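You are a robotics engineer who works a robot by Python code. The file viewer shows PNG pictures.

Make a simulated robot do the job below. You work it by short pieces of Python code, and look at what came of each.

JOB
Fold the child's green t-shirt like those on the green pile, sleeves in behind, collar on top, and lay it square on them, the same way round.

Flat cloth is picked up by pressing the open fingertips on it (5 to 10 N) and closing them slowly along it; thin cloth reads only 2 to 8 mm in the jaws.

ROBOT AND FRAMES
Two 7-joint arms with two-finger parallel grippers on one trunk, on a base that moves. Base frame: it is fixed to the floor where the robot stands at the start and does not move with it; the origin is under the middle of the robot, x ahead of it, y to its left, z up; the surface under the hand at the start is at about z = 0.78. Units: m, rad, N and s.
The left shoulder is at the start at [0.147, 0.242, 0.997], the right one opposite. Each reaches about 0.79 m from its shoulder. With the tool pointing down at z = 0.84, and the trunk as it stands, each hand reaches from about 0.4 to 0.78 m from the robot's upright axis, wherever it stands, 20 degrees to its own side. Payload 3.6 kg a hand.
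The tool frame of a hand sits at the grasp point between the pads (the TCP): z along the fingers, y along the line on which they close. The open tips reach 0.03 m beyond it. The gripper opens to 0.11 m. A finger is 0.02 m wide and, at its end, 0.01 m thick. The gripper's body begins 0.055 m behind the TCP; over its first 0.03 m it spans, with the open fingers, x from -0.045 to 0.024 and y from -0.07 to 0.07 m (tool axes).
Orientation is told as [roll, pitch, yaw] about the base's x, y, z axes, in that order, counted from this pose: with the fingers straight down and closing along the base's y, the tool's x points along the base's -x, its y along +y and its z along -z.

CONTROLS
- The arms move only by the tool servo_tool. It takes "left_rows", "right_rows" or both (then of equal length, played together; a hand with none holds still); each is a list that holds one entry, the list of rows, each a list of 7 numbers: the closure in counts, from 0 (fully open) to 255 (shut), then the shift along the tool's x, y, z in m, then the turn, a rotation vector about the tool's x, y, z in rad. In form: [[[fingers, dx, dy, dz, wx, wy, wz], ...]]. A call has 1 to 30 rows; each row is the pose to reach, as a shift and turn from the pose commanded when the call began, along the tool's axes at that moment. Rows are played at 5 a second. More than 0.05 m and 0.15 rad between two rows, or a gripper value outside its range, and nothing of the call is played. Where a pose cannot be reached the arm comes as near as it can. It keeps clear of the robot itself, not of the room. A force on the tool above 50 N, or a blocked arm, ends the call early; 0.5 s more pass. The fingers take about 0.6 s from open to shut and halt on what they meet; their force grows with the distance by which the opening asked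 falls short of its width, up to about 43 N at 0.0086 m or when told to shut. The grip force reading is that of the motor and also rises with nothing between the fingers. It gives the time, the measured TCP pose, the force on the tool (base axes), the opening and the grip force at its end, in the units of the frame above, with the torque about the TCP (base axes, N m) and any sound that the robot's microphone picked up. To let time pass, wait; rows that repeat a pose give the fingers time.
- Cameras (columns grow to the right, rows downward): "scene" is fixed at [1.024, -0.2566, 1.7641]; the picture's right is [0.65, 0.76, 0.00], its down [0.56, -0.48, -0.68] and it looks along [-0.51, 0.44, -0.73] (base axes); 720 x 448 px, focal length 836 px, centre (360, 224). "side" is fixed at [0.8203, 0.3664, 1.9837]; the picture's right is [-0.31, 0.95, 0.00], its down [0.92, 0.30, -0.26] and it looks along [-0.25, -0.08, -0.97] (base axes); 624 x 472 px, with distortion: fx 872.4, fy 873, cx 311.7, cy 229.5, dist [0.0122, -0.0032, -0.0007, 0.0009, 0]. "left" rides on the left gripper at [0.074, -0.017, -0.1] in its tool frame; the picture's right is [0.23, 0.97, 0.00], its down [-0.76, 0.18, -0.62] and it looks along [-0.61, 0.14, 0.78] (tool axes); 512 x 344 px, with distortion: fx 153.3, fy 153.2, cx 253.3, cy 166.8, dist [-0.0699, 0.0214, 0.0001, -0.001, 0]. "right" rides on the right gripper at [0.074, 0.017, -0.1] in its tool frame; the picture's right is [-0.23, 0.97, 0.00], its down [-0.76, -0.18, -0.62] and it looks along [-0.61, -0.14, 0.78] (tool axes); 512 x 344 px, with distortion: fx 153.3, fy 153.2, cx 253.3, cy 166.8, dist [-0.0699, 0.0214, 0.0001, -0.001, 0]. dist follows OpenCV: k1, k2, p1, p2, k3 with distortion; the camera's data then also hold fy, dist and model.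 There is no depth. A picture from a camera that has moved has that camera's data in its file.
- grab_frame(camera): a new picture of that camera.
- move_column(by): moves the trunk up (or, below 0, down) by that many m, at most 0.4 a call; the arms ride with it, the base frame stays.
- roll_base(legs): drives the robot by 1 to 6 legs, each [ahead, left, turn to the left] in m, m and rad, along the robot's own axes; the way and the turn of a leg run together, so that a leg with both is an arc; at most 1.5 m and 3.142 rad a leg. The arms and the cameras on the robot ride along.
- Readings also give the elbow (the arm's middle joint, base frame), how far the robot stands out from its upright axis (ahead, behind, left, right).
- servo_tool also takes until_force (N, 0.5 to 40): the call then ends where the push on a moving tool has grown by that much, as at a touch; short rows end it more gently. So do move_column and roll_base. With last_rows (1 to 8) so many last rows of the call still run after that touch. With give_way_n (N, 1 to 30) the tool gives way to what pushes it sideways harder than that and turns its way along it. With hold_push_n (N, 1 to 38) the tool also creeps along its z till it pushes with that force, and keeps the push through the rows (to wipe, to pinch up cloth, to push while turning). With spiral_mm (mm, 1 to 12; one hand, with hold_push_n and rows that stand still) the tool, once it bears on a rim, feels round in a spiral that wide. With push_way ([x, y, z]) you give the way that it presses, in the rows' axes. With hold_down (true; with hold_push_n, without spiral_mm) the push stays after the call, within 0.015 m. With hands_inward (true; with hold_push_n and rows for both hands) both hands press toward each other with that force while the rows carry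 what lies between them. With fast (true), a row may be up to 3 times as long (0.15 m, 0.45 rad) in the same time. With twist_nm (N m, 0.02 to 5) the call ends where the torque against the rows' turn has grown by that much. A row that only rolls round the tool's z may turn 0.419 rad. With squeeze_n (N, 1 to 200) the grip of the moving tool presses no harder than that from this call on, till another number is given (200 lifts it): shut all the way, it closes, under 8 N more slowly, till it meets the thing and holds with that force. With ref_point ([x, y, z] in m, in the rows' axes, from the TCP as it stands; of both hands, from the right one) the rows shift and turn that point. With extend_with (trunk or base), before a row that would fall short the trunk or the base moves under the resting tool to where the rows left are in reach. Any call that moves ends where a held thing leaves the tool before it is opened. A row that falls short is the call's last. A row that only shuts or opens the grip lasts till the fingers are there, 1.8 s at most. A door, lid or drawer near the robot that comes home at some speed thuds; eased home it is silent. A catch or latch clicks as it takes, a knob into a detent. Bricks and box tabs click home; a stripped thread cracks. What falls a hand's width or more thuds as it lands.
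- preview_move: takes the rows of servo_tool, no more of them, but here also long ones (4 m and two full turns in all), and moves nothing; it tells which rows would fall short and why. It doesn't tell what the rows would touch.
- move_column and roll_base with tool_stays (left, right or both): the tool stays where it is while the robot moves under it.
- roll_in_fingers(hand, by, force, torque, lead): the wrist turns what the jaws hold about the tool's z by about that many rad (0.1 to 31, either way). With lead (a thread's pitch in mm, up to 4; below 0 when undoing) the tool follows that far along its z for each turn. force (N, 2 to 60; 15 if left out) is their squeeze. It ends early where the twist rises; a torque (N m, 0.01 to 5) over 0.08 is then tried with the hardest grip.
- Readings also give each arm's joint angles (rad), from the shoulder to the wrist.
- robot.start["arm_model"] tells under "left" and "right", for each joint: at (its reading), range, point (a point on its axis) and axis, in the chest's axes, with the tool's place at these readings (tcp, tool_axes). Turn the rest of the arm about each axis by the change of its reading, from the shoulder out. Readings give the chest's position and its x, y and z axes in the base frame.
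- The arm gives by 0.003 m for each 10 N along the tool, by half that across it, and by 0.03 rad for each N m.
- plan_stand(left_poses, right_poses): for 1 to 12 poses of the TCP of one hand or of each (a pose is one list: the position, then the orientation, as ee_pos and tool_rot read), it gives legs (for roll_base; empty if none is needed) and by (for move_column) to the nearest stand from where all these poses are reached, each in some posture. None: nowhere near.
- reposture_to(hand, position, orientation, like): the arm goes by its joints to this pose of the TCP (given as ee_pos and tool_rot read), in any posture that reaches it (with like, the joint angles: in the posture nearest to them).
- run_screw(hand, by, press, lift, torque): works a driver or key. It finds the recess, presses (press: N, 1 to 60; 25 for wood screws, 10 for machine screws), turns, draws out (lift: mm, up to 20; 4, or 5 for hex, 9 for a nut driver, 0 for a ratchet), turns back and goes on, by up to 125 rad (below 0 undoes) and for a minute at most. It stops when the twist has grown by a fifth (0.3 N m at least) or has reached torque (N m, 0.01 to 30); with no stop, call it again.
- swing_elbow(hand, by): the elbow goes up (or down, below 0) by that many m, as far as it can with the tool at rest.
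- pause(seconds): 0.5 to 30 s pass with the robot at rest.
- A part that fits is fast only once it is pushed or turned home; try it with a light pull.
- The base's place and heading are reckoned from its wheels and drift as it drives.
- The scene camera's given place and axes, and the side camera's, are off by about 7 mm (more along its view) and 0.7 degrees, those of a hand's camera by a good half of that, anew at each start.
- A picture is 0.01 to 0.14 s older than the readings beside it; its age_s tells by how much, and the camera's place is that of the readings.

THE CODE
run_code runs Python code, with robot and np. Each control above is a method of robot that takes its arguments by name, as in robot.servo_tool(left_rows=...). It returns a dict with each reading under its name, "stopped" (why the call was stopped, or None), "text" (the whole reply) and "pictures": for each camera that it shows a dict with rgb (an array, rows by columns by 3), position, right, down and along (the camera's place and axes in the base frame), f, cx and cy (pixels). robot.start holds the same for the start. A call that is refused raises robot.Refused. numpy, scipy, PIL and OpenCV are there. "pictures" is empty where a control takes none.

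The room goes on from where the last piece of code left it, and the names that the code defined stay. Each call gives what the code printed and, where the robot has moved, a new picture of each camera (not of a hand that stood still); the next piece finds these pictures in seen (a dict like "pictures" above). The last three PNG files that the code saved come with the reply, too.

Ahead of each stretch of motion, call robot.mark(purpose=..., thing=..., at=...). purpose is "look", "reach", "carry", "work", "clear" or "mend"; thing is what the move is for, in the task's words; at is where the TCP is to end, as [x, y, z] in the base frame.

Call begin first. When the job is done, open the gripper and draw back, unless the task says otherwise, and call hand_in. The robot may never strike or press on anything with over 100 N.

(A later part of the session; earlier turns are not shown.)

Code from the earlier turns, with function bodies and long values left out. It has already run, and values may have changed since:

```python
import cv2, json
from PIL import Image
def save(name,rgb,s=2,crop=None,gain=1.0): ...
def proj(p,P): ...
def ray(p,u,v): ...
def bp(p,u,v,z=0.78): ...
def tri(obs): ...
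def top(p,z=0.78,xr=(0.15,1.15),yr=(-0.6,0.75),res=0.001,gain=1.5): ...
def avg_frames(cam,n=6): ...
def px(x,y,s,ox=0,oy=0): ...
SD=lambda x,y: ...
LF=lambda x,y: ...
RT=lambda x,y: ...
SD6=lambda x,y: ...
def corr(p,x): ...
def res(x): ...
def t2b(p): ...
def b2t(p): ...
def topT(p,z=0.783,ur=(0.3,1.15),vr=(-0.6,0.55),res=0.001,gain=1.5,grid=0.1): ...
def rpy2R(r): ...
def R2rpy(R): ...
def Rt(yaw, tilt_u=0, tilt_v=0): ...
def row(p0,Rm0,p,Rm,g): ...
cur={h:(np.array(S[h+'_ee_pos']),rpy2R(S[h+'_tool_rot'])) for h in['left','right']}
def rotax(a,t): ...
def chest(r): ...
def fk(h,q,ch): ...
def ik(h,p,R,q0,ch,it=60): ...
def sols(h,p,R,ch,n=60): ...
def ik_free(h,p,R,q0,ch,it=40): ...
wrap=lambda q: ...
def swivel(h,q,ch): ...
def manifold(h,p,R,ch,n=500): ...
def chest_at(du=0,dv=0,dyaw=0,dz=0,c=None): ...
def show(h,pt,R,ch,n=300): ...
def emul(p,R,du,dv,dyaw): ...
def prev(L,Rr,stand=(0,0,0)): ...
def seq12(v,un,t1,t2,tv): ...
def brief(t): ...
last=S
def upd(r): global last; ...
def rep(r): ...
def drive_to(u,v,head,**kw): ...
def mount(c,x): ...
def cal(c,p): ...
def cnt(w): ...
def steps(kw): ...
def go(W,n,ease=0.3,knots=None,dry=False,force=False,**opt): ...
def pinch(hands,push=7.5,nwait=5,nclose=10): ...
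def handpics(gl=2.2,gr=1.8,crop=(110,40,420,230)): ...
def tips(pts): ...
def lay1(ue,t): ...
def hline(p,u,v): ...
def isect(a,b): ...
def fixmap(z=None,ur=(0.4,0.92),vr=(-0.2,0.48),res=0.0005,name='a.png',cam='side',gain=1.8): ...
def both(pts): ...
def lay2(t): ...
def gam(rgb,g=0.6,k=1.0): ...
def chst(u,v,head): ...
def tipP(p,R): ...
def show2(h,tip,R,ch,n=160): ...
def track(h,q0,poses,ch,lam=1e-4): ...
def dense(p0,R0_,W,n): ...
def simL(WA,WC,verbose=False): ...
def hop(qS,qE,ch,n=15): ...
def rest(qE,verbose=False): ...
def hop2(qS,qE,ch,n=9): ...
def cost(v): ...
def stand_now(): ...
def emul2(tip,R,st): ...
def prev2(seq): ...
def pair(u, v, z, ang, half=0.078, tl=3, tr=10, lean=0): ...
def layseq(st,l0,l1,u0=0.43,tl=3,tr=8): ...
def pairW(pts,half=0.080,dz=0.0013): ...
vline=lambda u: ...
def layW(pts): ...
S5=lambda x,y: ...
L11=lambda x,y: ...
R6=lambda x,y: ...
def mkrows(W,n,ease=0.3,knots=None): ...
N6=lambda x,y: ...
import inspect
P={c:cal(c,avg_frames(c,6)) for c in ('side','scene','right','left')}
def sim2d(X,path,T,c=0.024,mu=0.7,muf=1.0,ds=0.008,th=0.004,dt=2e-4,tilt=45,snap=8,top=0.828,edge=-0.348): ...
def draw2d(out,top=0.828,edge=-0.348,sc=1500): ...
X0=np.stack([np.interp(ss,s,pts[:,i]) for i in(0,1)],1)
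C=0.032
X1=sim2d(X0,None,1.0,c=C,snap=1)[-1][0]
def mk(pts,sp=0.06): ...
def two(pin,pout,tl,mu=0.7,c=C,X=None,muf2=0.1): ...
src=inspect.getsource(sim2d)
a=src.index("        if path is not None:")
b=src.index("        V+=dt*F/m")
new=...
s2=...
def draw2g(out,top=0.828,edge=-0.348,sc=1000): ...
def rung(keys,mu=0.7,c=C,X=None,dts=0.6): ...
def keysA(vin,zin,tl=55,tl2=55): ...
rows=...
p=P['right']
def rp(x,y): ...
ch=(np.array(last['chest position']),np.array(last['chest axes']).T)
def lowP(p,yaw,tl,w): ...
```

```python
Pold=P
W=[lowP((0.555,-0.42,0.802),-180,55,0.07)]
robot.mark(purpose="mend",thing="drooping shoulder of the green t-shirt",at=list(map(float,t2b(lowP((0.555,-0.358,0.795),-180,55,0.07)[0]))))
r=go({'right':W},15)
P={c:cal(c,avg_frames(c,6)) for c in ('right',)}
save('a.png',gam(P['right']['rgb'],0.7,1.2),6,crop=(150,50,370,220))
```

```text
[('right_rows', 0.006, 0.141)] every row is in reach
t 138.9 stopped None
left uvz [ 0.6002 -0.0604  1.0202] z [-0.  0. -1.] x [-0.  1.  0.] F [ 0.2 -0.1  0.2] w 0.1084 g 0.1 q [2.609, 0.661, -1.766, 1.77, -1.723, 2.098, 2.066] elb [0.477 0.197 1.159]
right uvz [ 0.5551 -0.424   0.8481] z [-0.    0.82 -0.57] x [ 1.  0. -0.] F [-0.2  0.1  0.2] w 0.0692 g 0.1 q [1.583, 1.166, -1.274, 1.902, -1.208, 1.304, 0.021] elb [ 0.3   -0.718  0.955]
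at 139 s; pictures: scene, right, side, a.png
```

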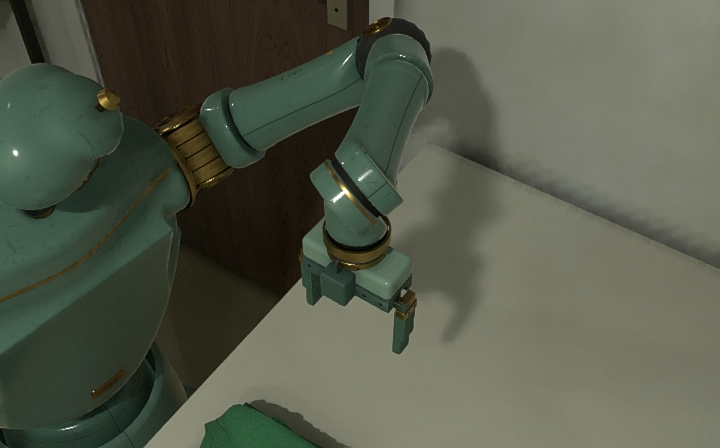

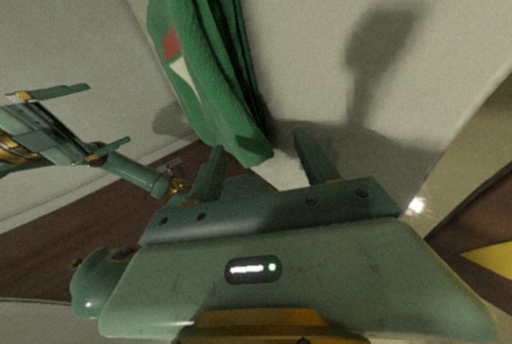

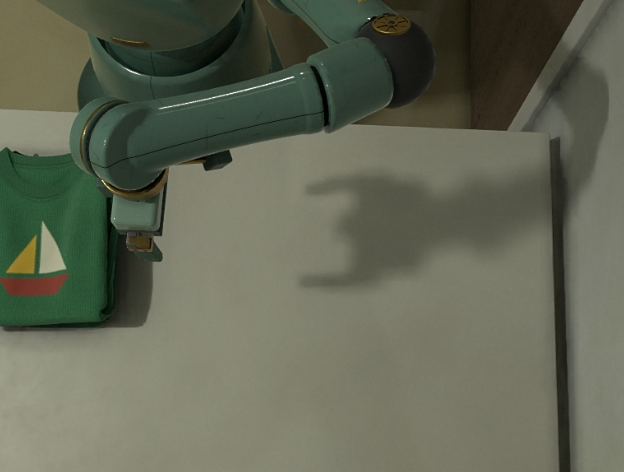

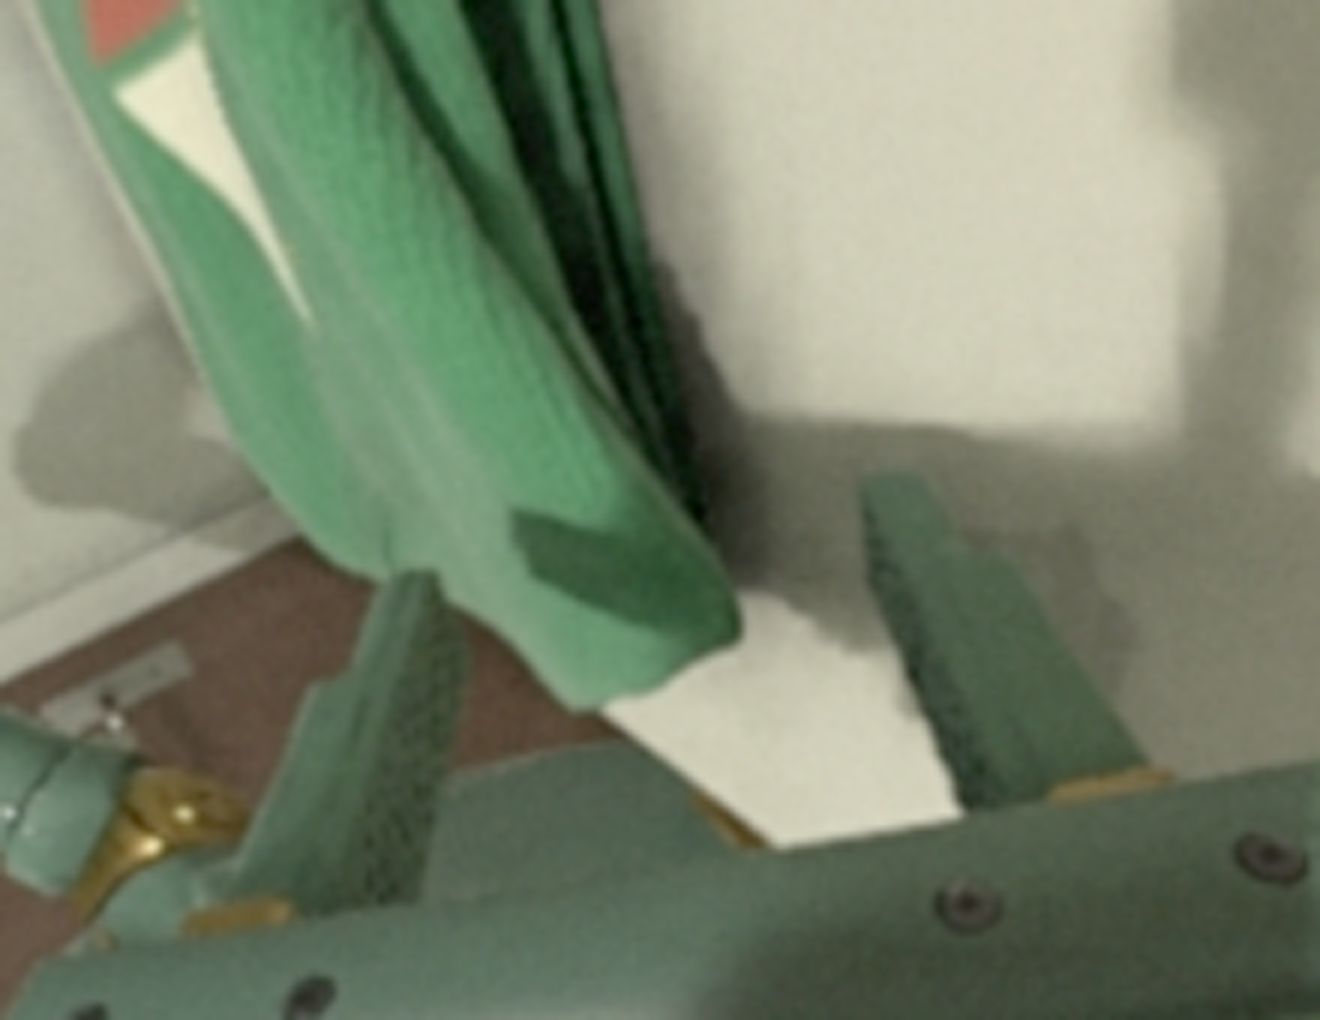

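```python
def sideV(p,v0=-0.37,ur=(0.44,0.76),zr=(0.76,0.89),res=0.00025,g=0.7,k=1.2):
    us=np.arange(ur[0],ur[1],res); zs=np.arange(zr[1],zr[0],-res); Z,U=np.meshgrid(zs,us,indexing='ij')
    uv=proj(p,t2b(np.stack([U,np.full_like(U,v0),Z],-1))).astype(np.float32)
    im=gam(cv2.remap(p['rgb'],uv[...,0],uv[...,1],cv2.INTER_CUBIC),g,k).astype(np.uint8).copy()
    for a in np.arange(0.46,ur[1],0.02):
        c=int((a-ur[0])/res); cv2.line(im,(c,0),(c,8),(255,0,0),1); cv2.putText(im,'%.2f'%a,(c-16,22),0,0.45,(255,0,0),1)
    for a in np.arange(0.77,zr[1],0.01):
        c=int((zr[1]-a)/res); cv2.line(im,(0,c),(8,c),(255,0,0),1); cv2.putText(im,'%.2f'%a,(10,c+4),0,0.45,(255,0,0),1)
    return im
Image.fromarray(np.vstack([sideV(Pold['right'],-0.35),sideV(P['right'],-0.35)])).save('a.png')
Image.fromarray(np.vstack([sideV(Pold['right'],-0.385),sideV(P['right'],-0.385)])).save('b.png')
print(b2t(P['right']['position']).round(3))
```

```text
[ 0.632 -0.52   0.896]
at 139 s; pictures: a.png, b.png
```

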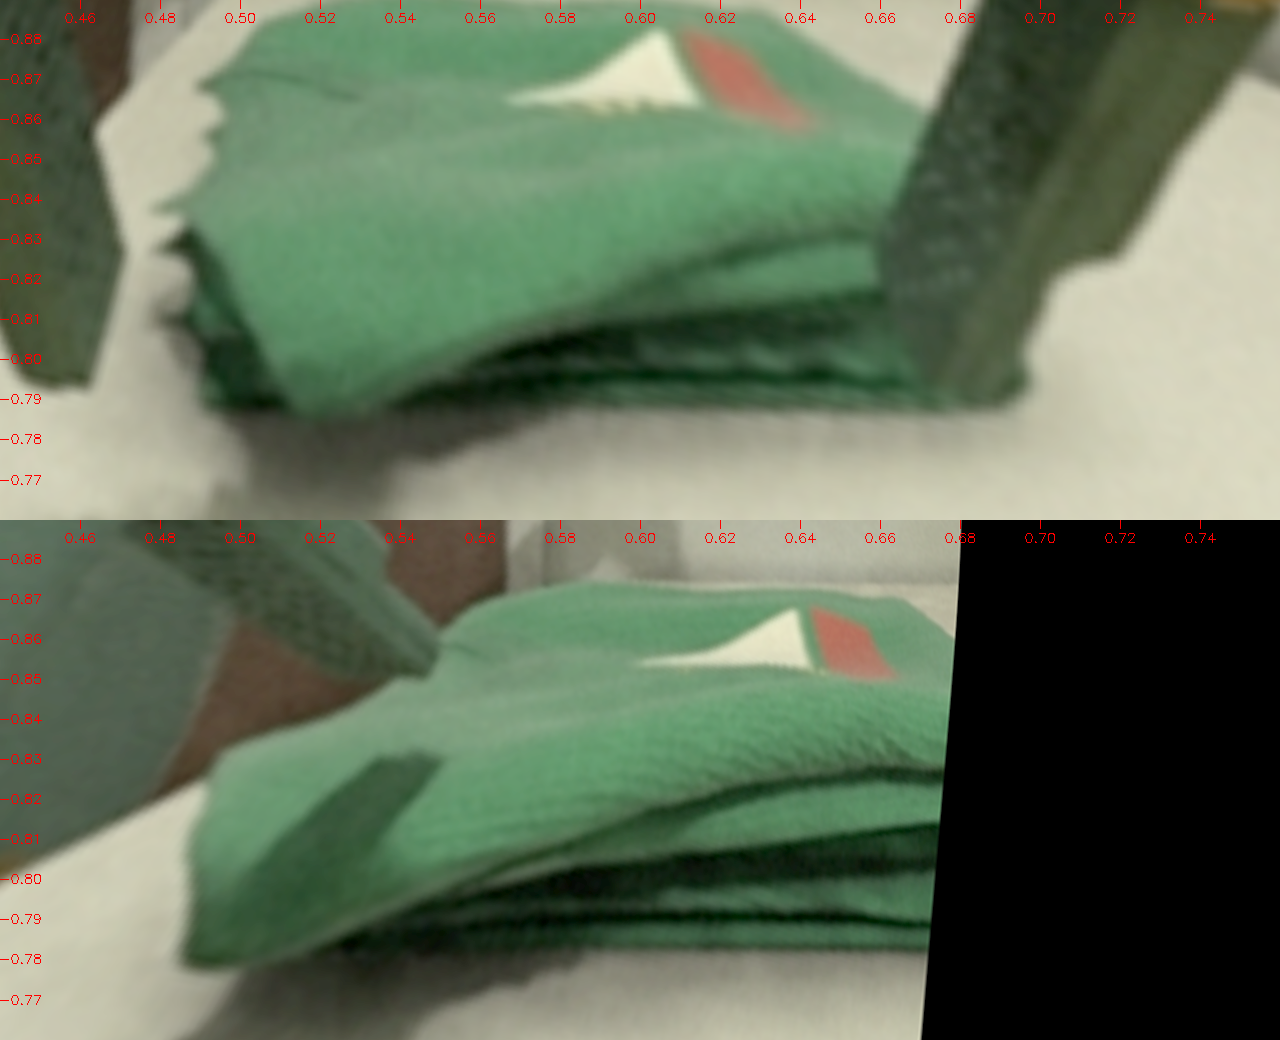

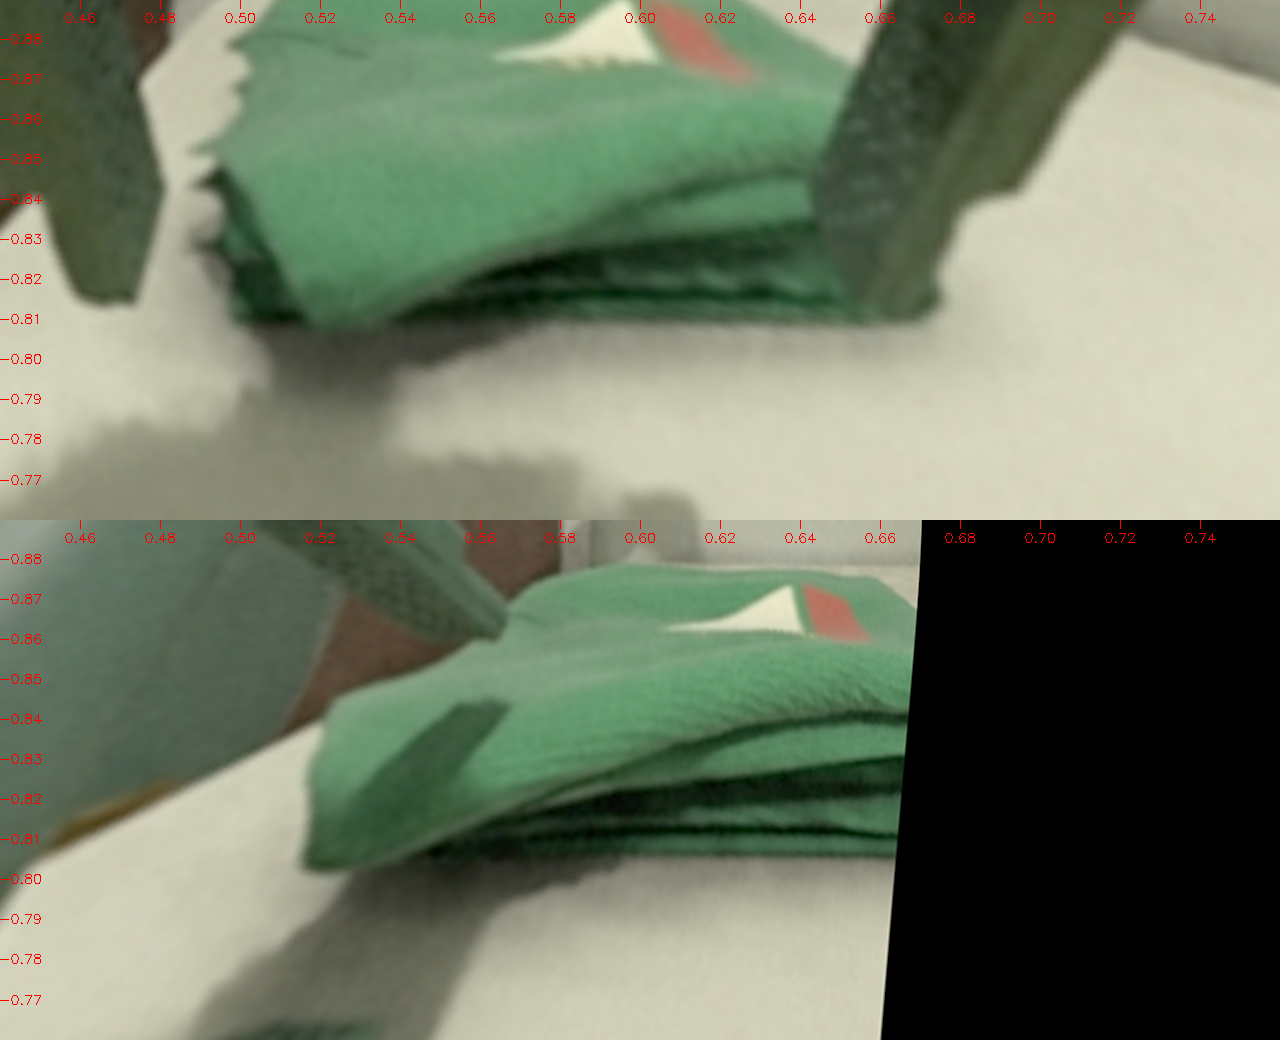

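```python
W=[lowP((0.545,-0.395,0.796),-180,55,0.07),lowP((0.543,-0.369,0.797),-180,55,0.068),lowP((0.543,-0.366,0.812),-180,57,0.055),lowP((0.543,-0.362,0.829),-180,60,0.04)]
r=go({'right':W},14,until_force=5)
P={c:cal(c,avg_frames(c,6)) for c in ('right','side')}
save('a.png',gam(P['right']['rgb'],0.7,1.2),6,crop=(130,50,350,220))
Image.fromarray(sideV(P['right'],-0.35)).save('b.png')
```

```text
[('right_rows', 0.01, 0.023)] every row is in reach
t 143.1 stopped None
left uvz [ 0.6003 -0.0604  1.0202] z [-0.  0. -1.] x [-0.  1.  0.] F [ 0.1 -0.   0.2] w 0.1084 g 0.1 q [2.611, 0.661, -1.766, 1.77, -1.723, 2.098, 2.065] elb [0.477 0.197 1.159]
right uvz [ 0.543  -0.3781  0.8619] z [-0.    0.86 -0.5 ] x [ 1. -0. -0.] F [ 0.   0.1 -0.3] w 0.0394 g 0.1 q [1.576, 1.131, -1.272, 2.011, -1.147, 1.15, 0.154] elb [ 0.309 -0.713  0.951]
at 143 s; pictures: scene, right, side, a.png, b.png
```

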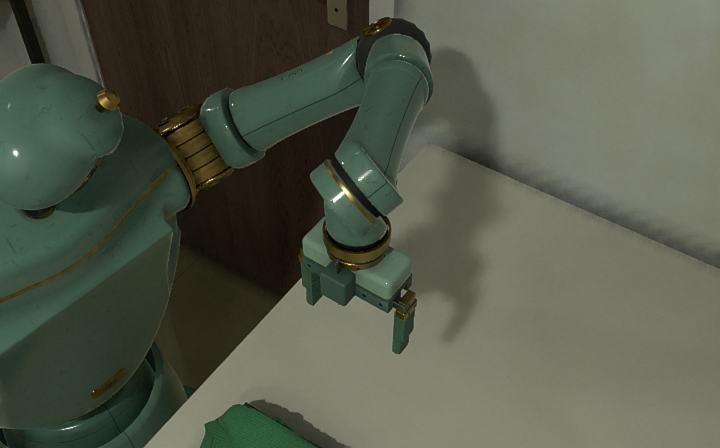

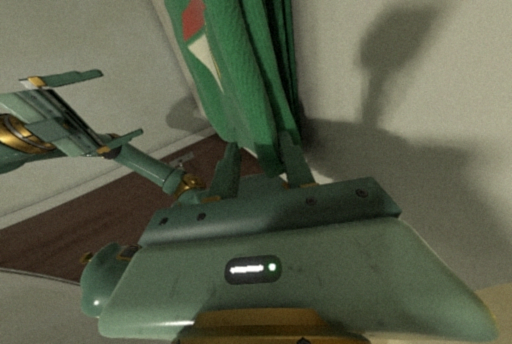

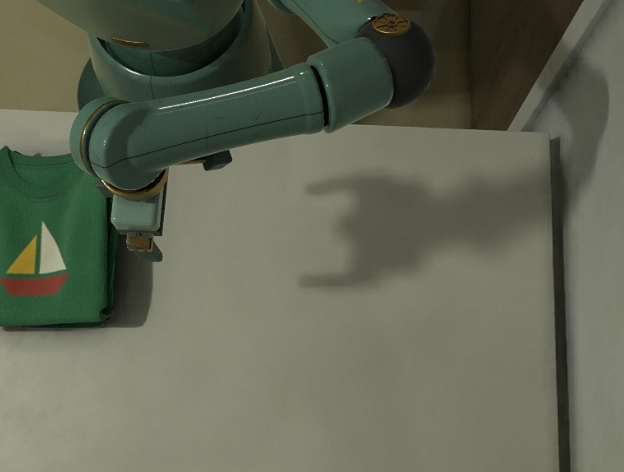

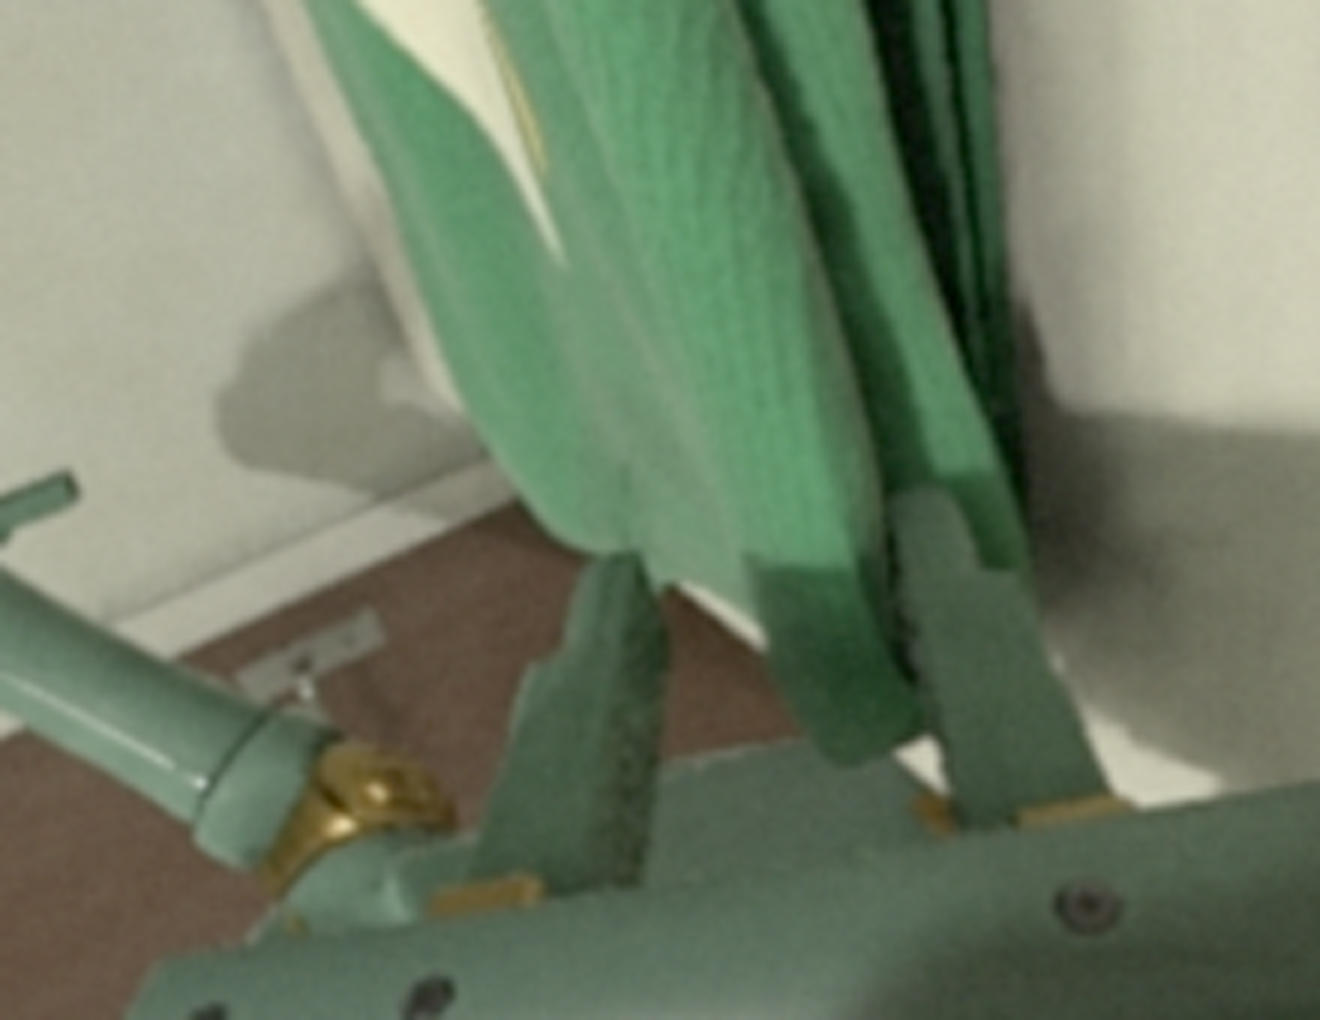

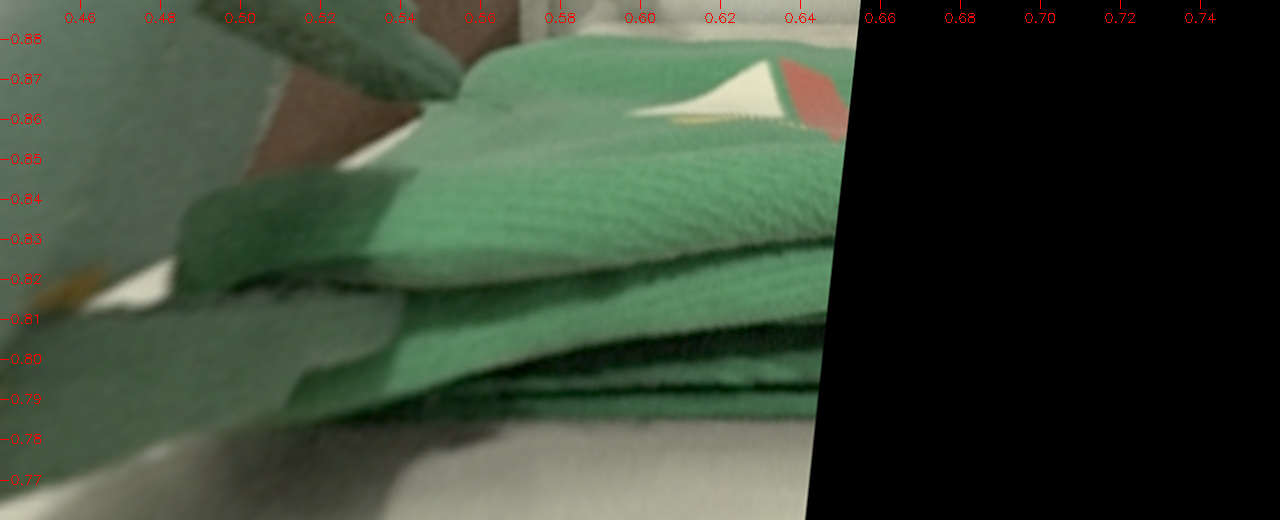

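```python
Pb=dict(P); Pb['left']=cal('left',avg_frames('left',6))
w1=lowP((0.541,-0.354,0.835),-180,63,0.02); w2=lowP((0.541,-0.353,0.836),-180,65,0.004)
r=go({'right':[w1,(w2[0],w2[1],255)]},7,knots=[0,1,2])
w3=lowP((0.536,-0.320,0.836),-180,66,0.004)
r=go({'right':[(w3[0],w3[1],255)]},8,until_force=4)
P={c:cal(c,avg_frames(c,6)) for c in ('right','side','left')}
save('a.png',gam(P['right']['rgb'],0.7,1.2),5,crop=(110,20,370,220))
k=dict(z=0.83,ur=(0.42,0.78),vr=(-0.36,-0.08),res=0.0005,grid=0.05,gain=1.6)
Image.fromarray(np.hstack([topT(Pb['side'],**k),topT(P['side'],**k)])).save('b.png')
Image.fromarray(np.hstack([topT(Pb['left'],**k),topT(P['left'],**k)])).save('c.png')
```

```text
[('right_rows', 0.003, 0.022)] every row is in reach
t 144.9 stopped None
left uvz [ 0.6003 -0.0605  1.0202] z [-0.  0. -1.] x [-0.  1.  0.] F [0.  0.  0.1] w 0.1084 g 0.1 q [2.611, 0.661, -1.766, 1.77, -1.723, 2.098, 2.065] elb [0.477 0.197 1.159]
right uvz [ 0.5413 -0.3796  0.85  ] z [ 0.    0.91 -0.42] x [1.   0.   0.01] F [0.  0.1 0.3] w 0.0049 g 43.4 q [1.48, 1.145, -1.244, 1.99, -1.044, 1.105, 0.024] elb [ 0.301 -0.715  0.939]
[('right_rows', 0.005, 0.003)] every row is in reach
t 147.0 stopped None
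left uvz [ 0.6003 -0.0604  1.0202] z [-0.  0. -1.] x [-0.  1.  0.] F [ 0.1 -0.   0.1] w 0.1084 g 0.2 q [2.611, 0.661, -1.766, 1.77, -1.723, 2.098, 2.065] elb [0.477 0.197 1.159]
right uvz [ 0.5362 -0.346   0.8501] z [-0.    0.91 -0.41] x [ 1.  0. -0.] F [-0.2 -0.2 -0.1] w 0.0049 g 42.2 q [1.477, 1.087, -1.257, 2.044, -1.075, 1.005, 0.145] elb [ 0.315 -0.707  0.932]
at 147 s; pictures: scene, right, side, a.png, b.png, c.png
```

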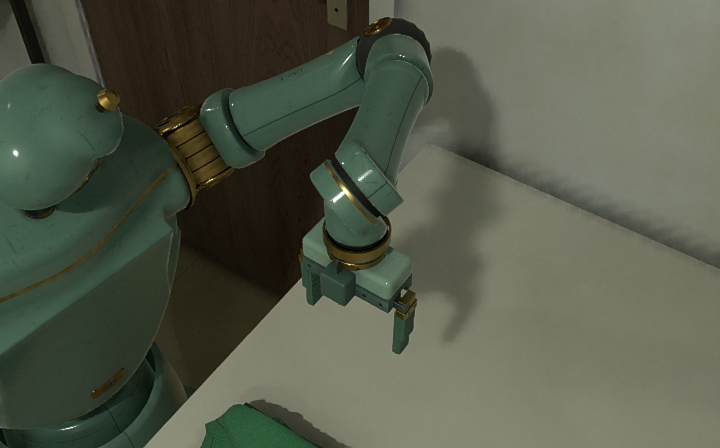

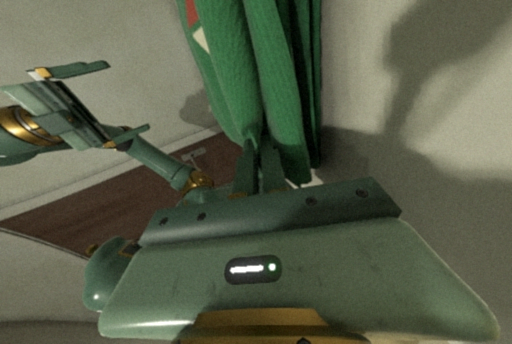

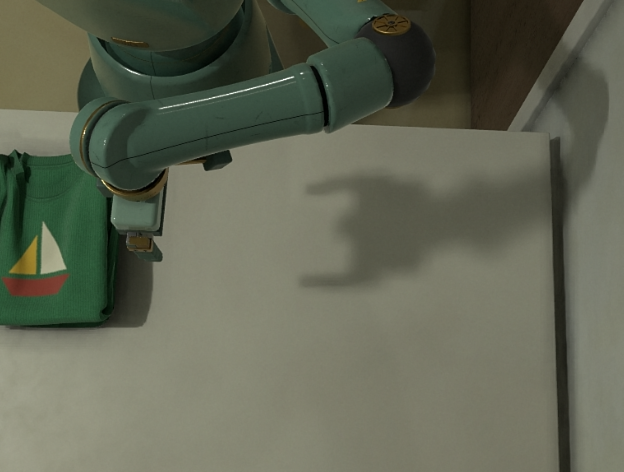

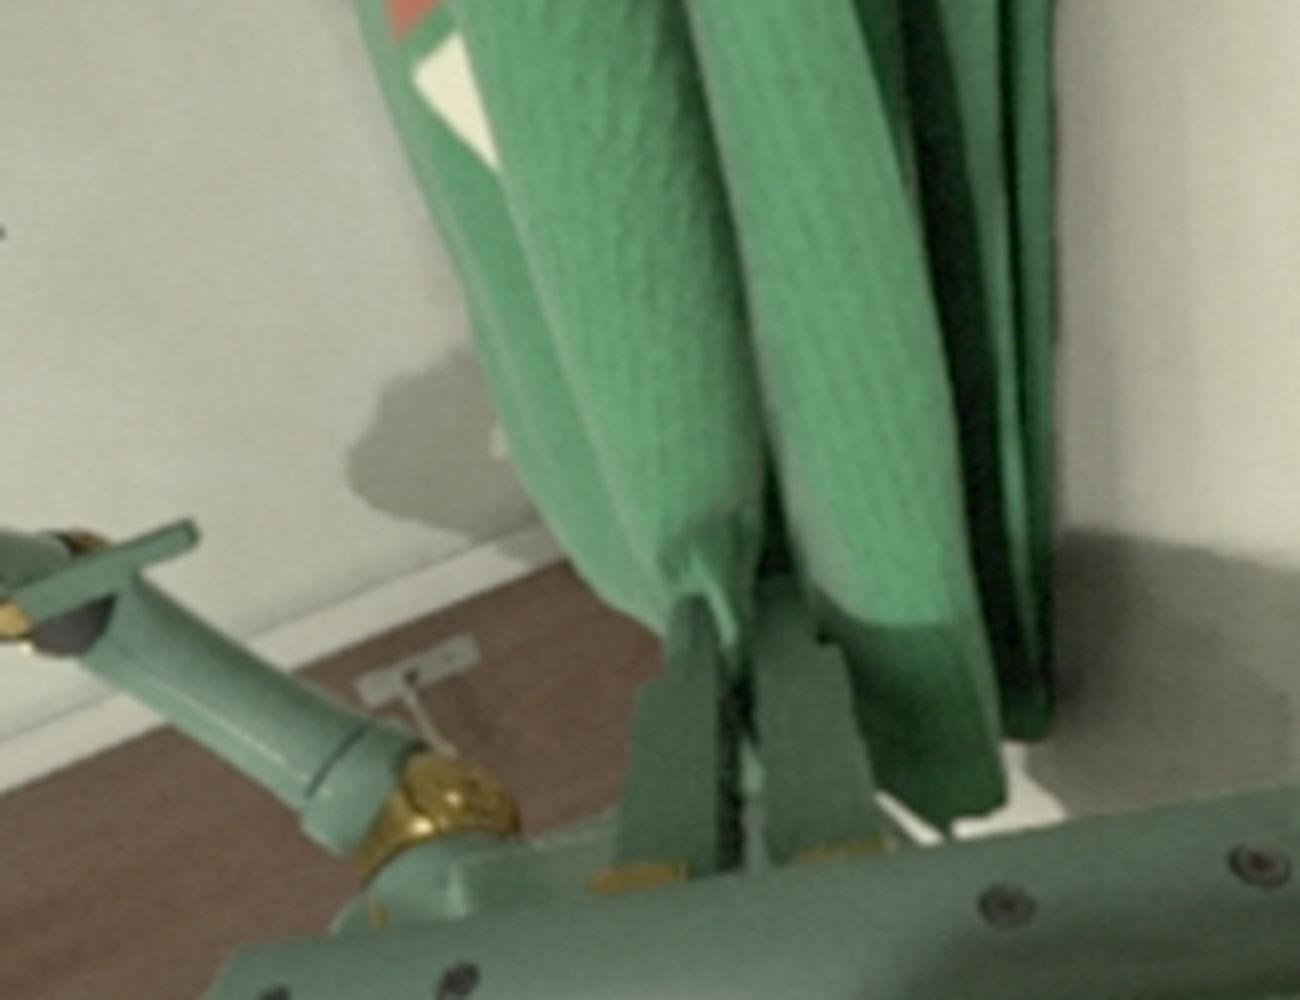

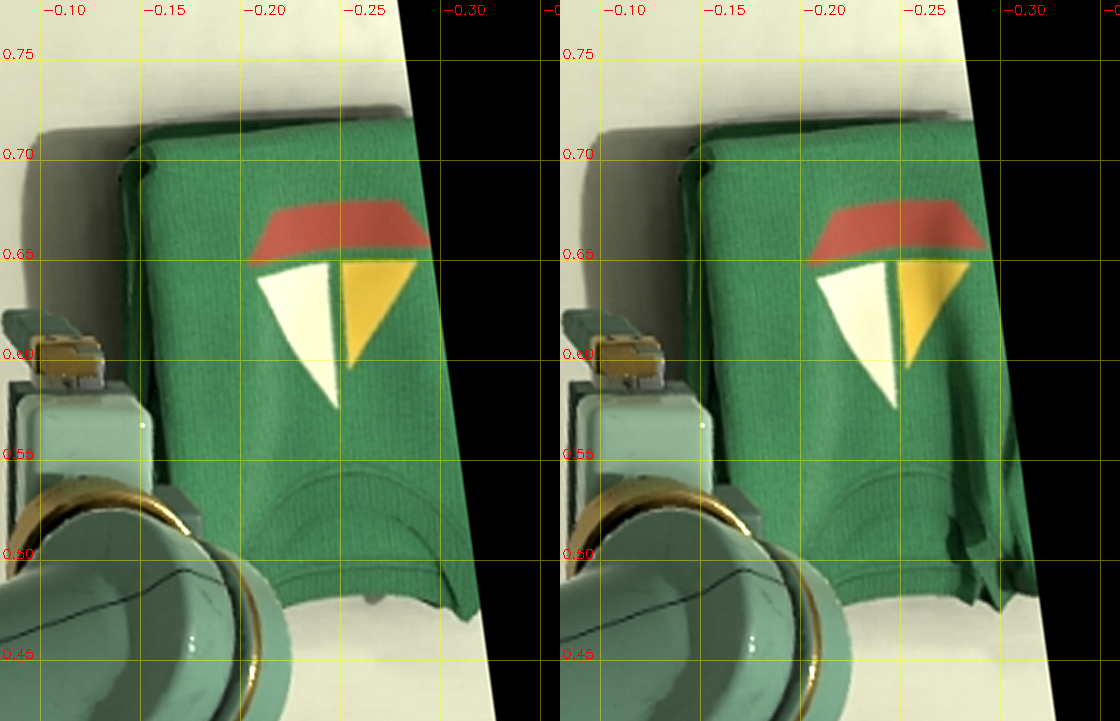

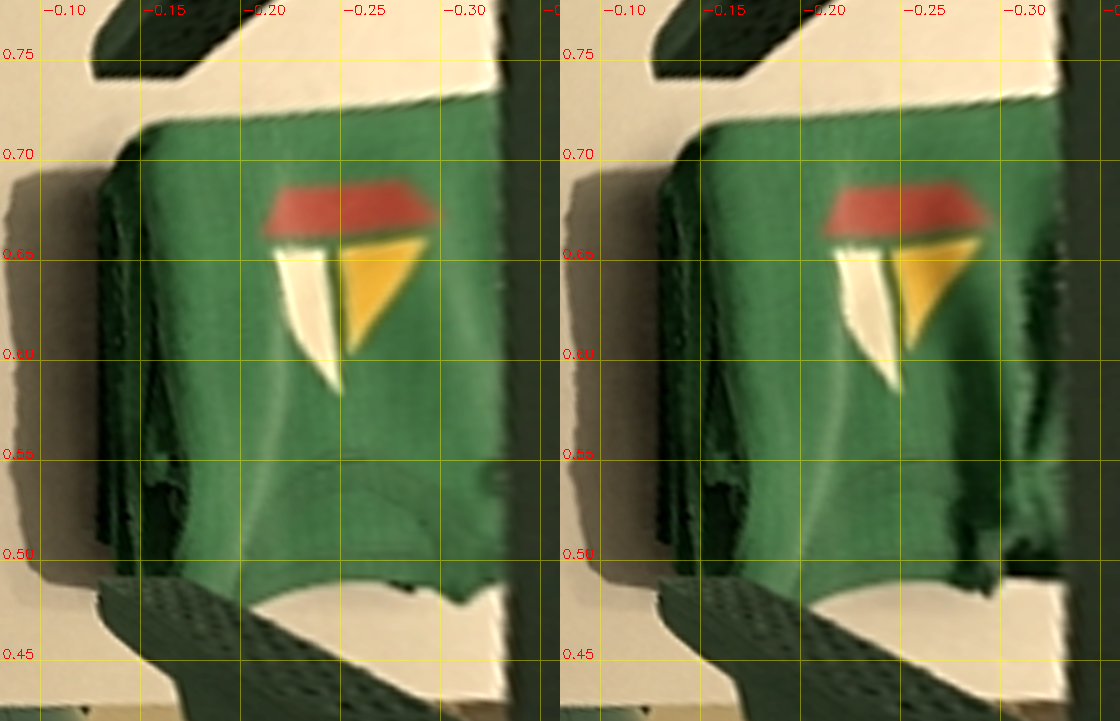

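```python
Ps=cal('side',avg_frames('side',12))
save('a.png',gam(Ps['rgb'],0.65,1.3),10,crop=(0,135,75,255))
Pl=cal('left',avg_frames('left',10))
save('b.png',gam(Pl['rgb'],0.65,1.2),10,crop=(175,115,300,210))
Image.fromarray(np.vstack([sideV(P['right'],-0.32),sideV(P['right'],-0.365)])).save('c.png')
print(b2t(P['right']['position']).round(3))
```

```text
[ 0.614 -0.449  0.88 ]
at 147 s; pictures: a.png, b.png, c.png
```

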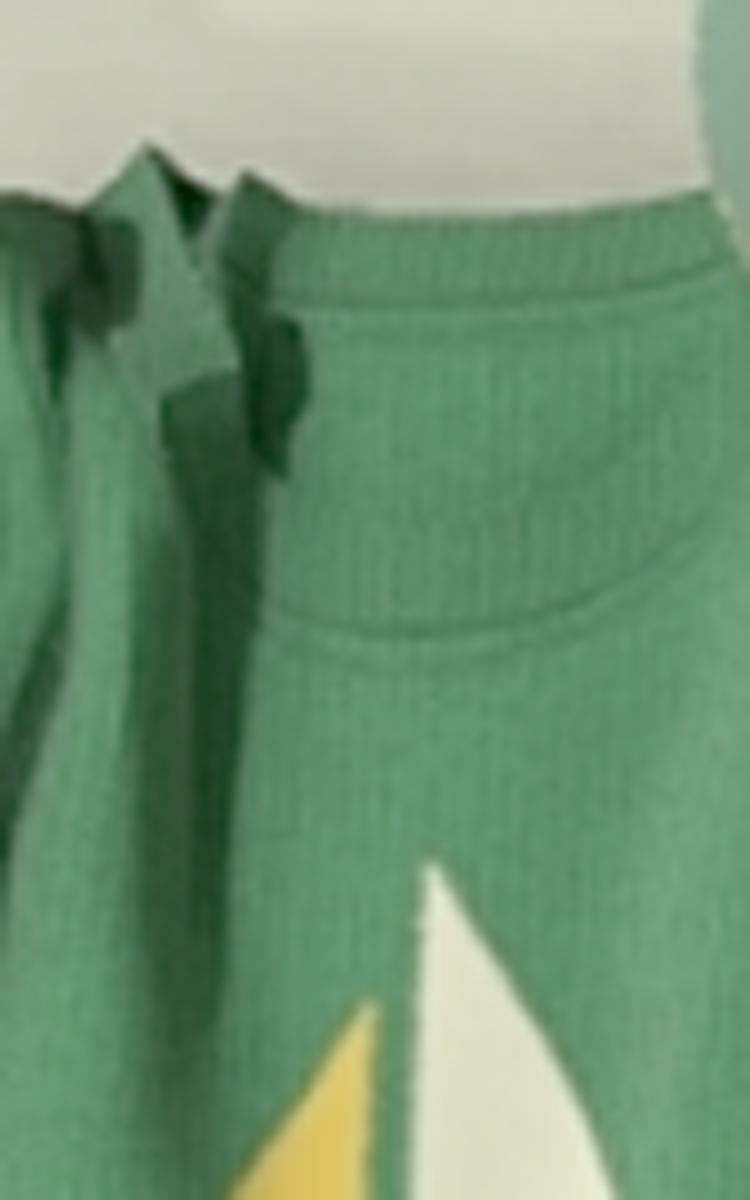

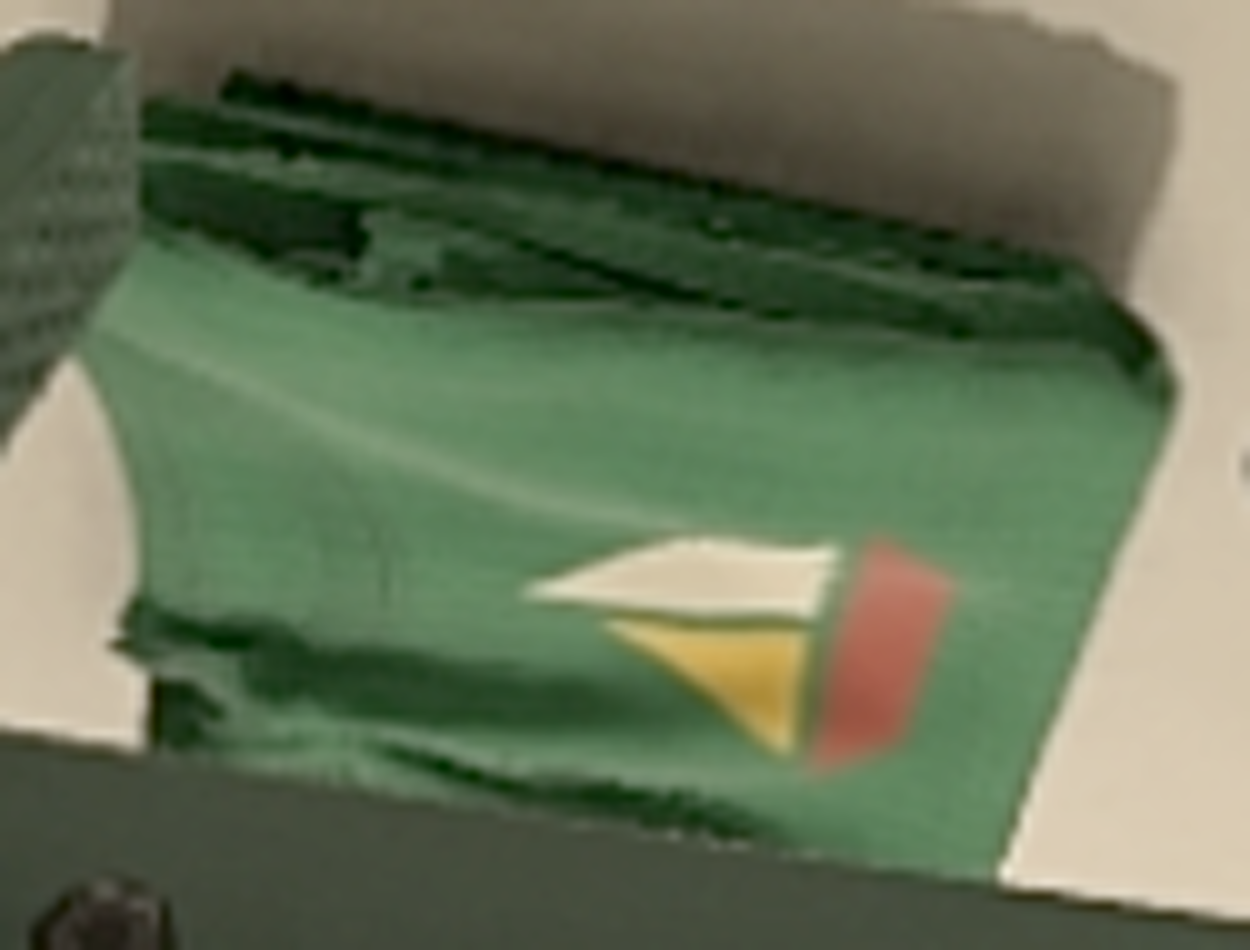

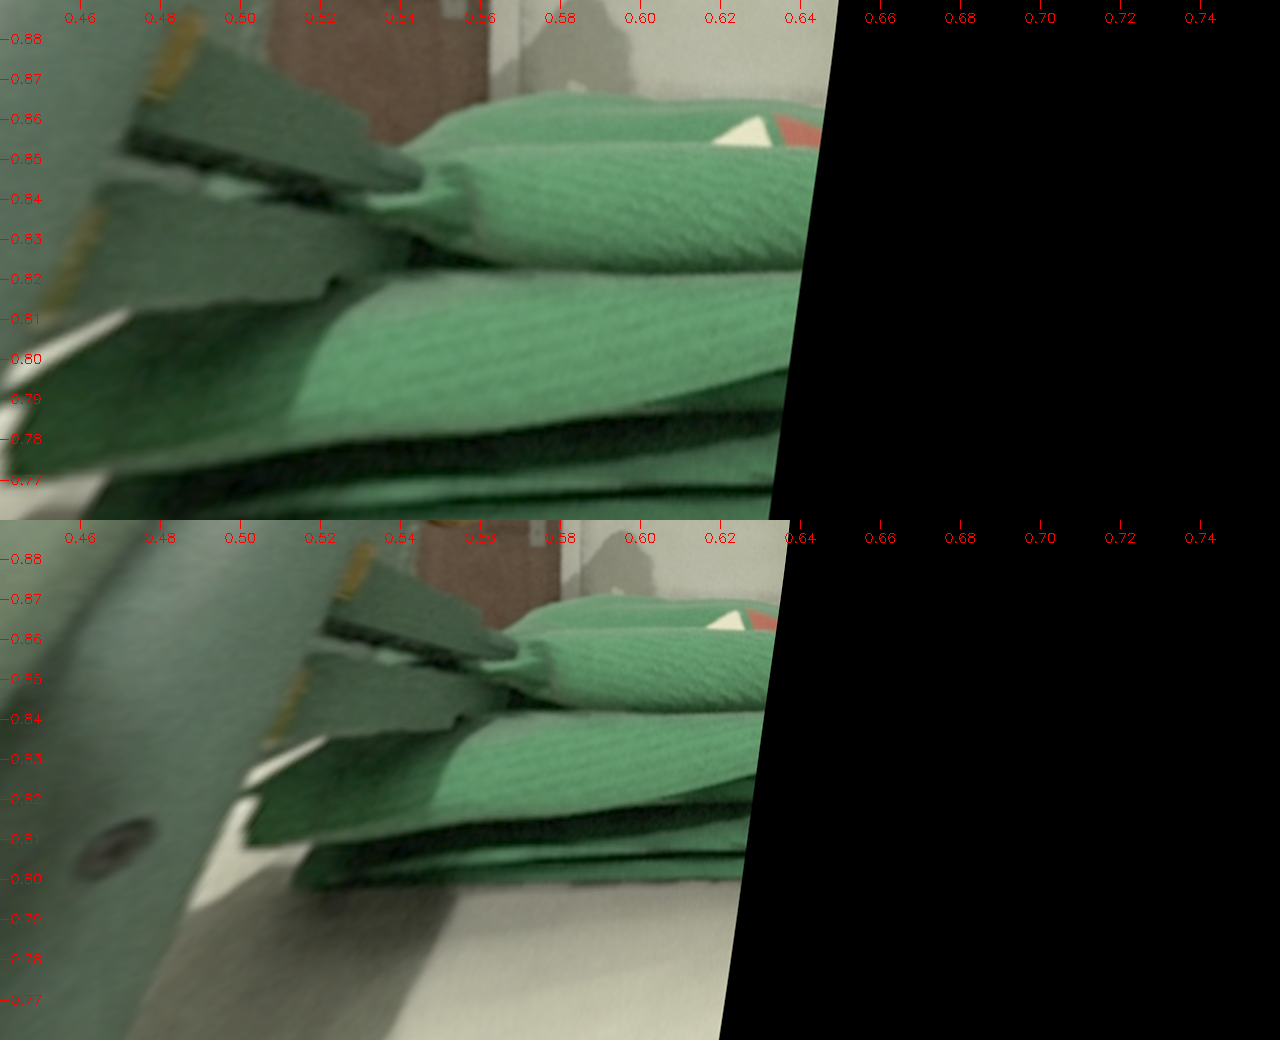

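```python
w=lowP((0.536,-0.319,0.836),-180,66,0.045)
r=go({'right':[w]},7)
Pc=P
P={c:cal(c,avg_frames(c,6)) for c in ('right','side','left')}
save('a.png',gam(P['right']['rgb'],0.7,1.2),5,crop=(110,20,370,220))
save('b.png',gam(P['side']['rgb'],0.65,1.3),7,crop=(0,135,130,335))
```

```text
[('right_rows', 0.004, 0.001)] every row is in reach
t 149.0 stopped None
left uvz [ 0.6003 -0.0604  1.0201] z [-0.  0. -1.] x [-0.  1.  0.] F [ 0.1 -0.1  0.1] w 0.1084 g 0.0 q [2.611, 0.661, -1.766, 1.77, -1.723, 2.098, 2.065] elb [0.477 0.197 1.159]
right uvz [ 0.536  -0.338   0.8685] z [ 0.    0.91 -0.41] x [ 1.   -0.01 -0.01] F [ 0.2 -0.2 -0.3] w 0.0452 g 0.1 q [1.515, 1.077, -1.243, 2.068, -1.084, 0.998, 0.223] elb [ 0.321 -0.706  0.937]
at 149 s; pictures: scene, right, side, a.png, b.png
```

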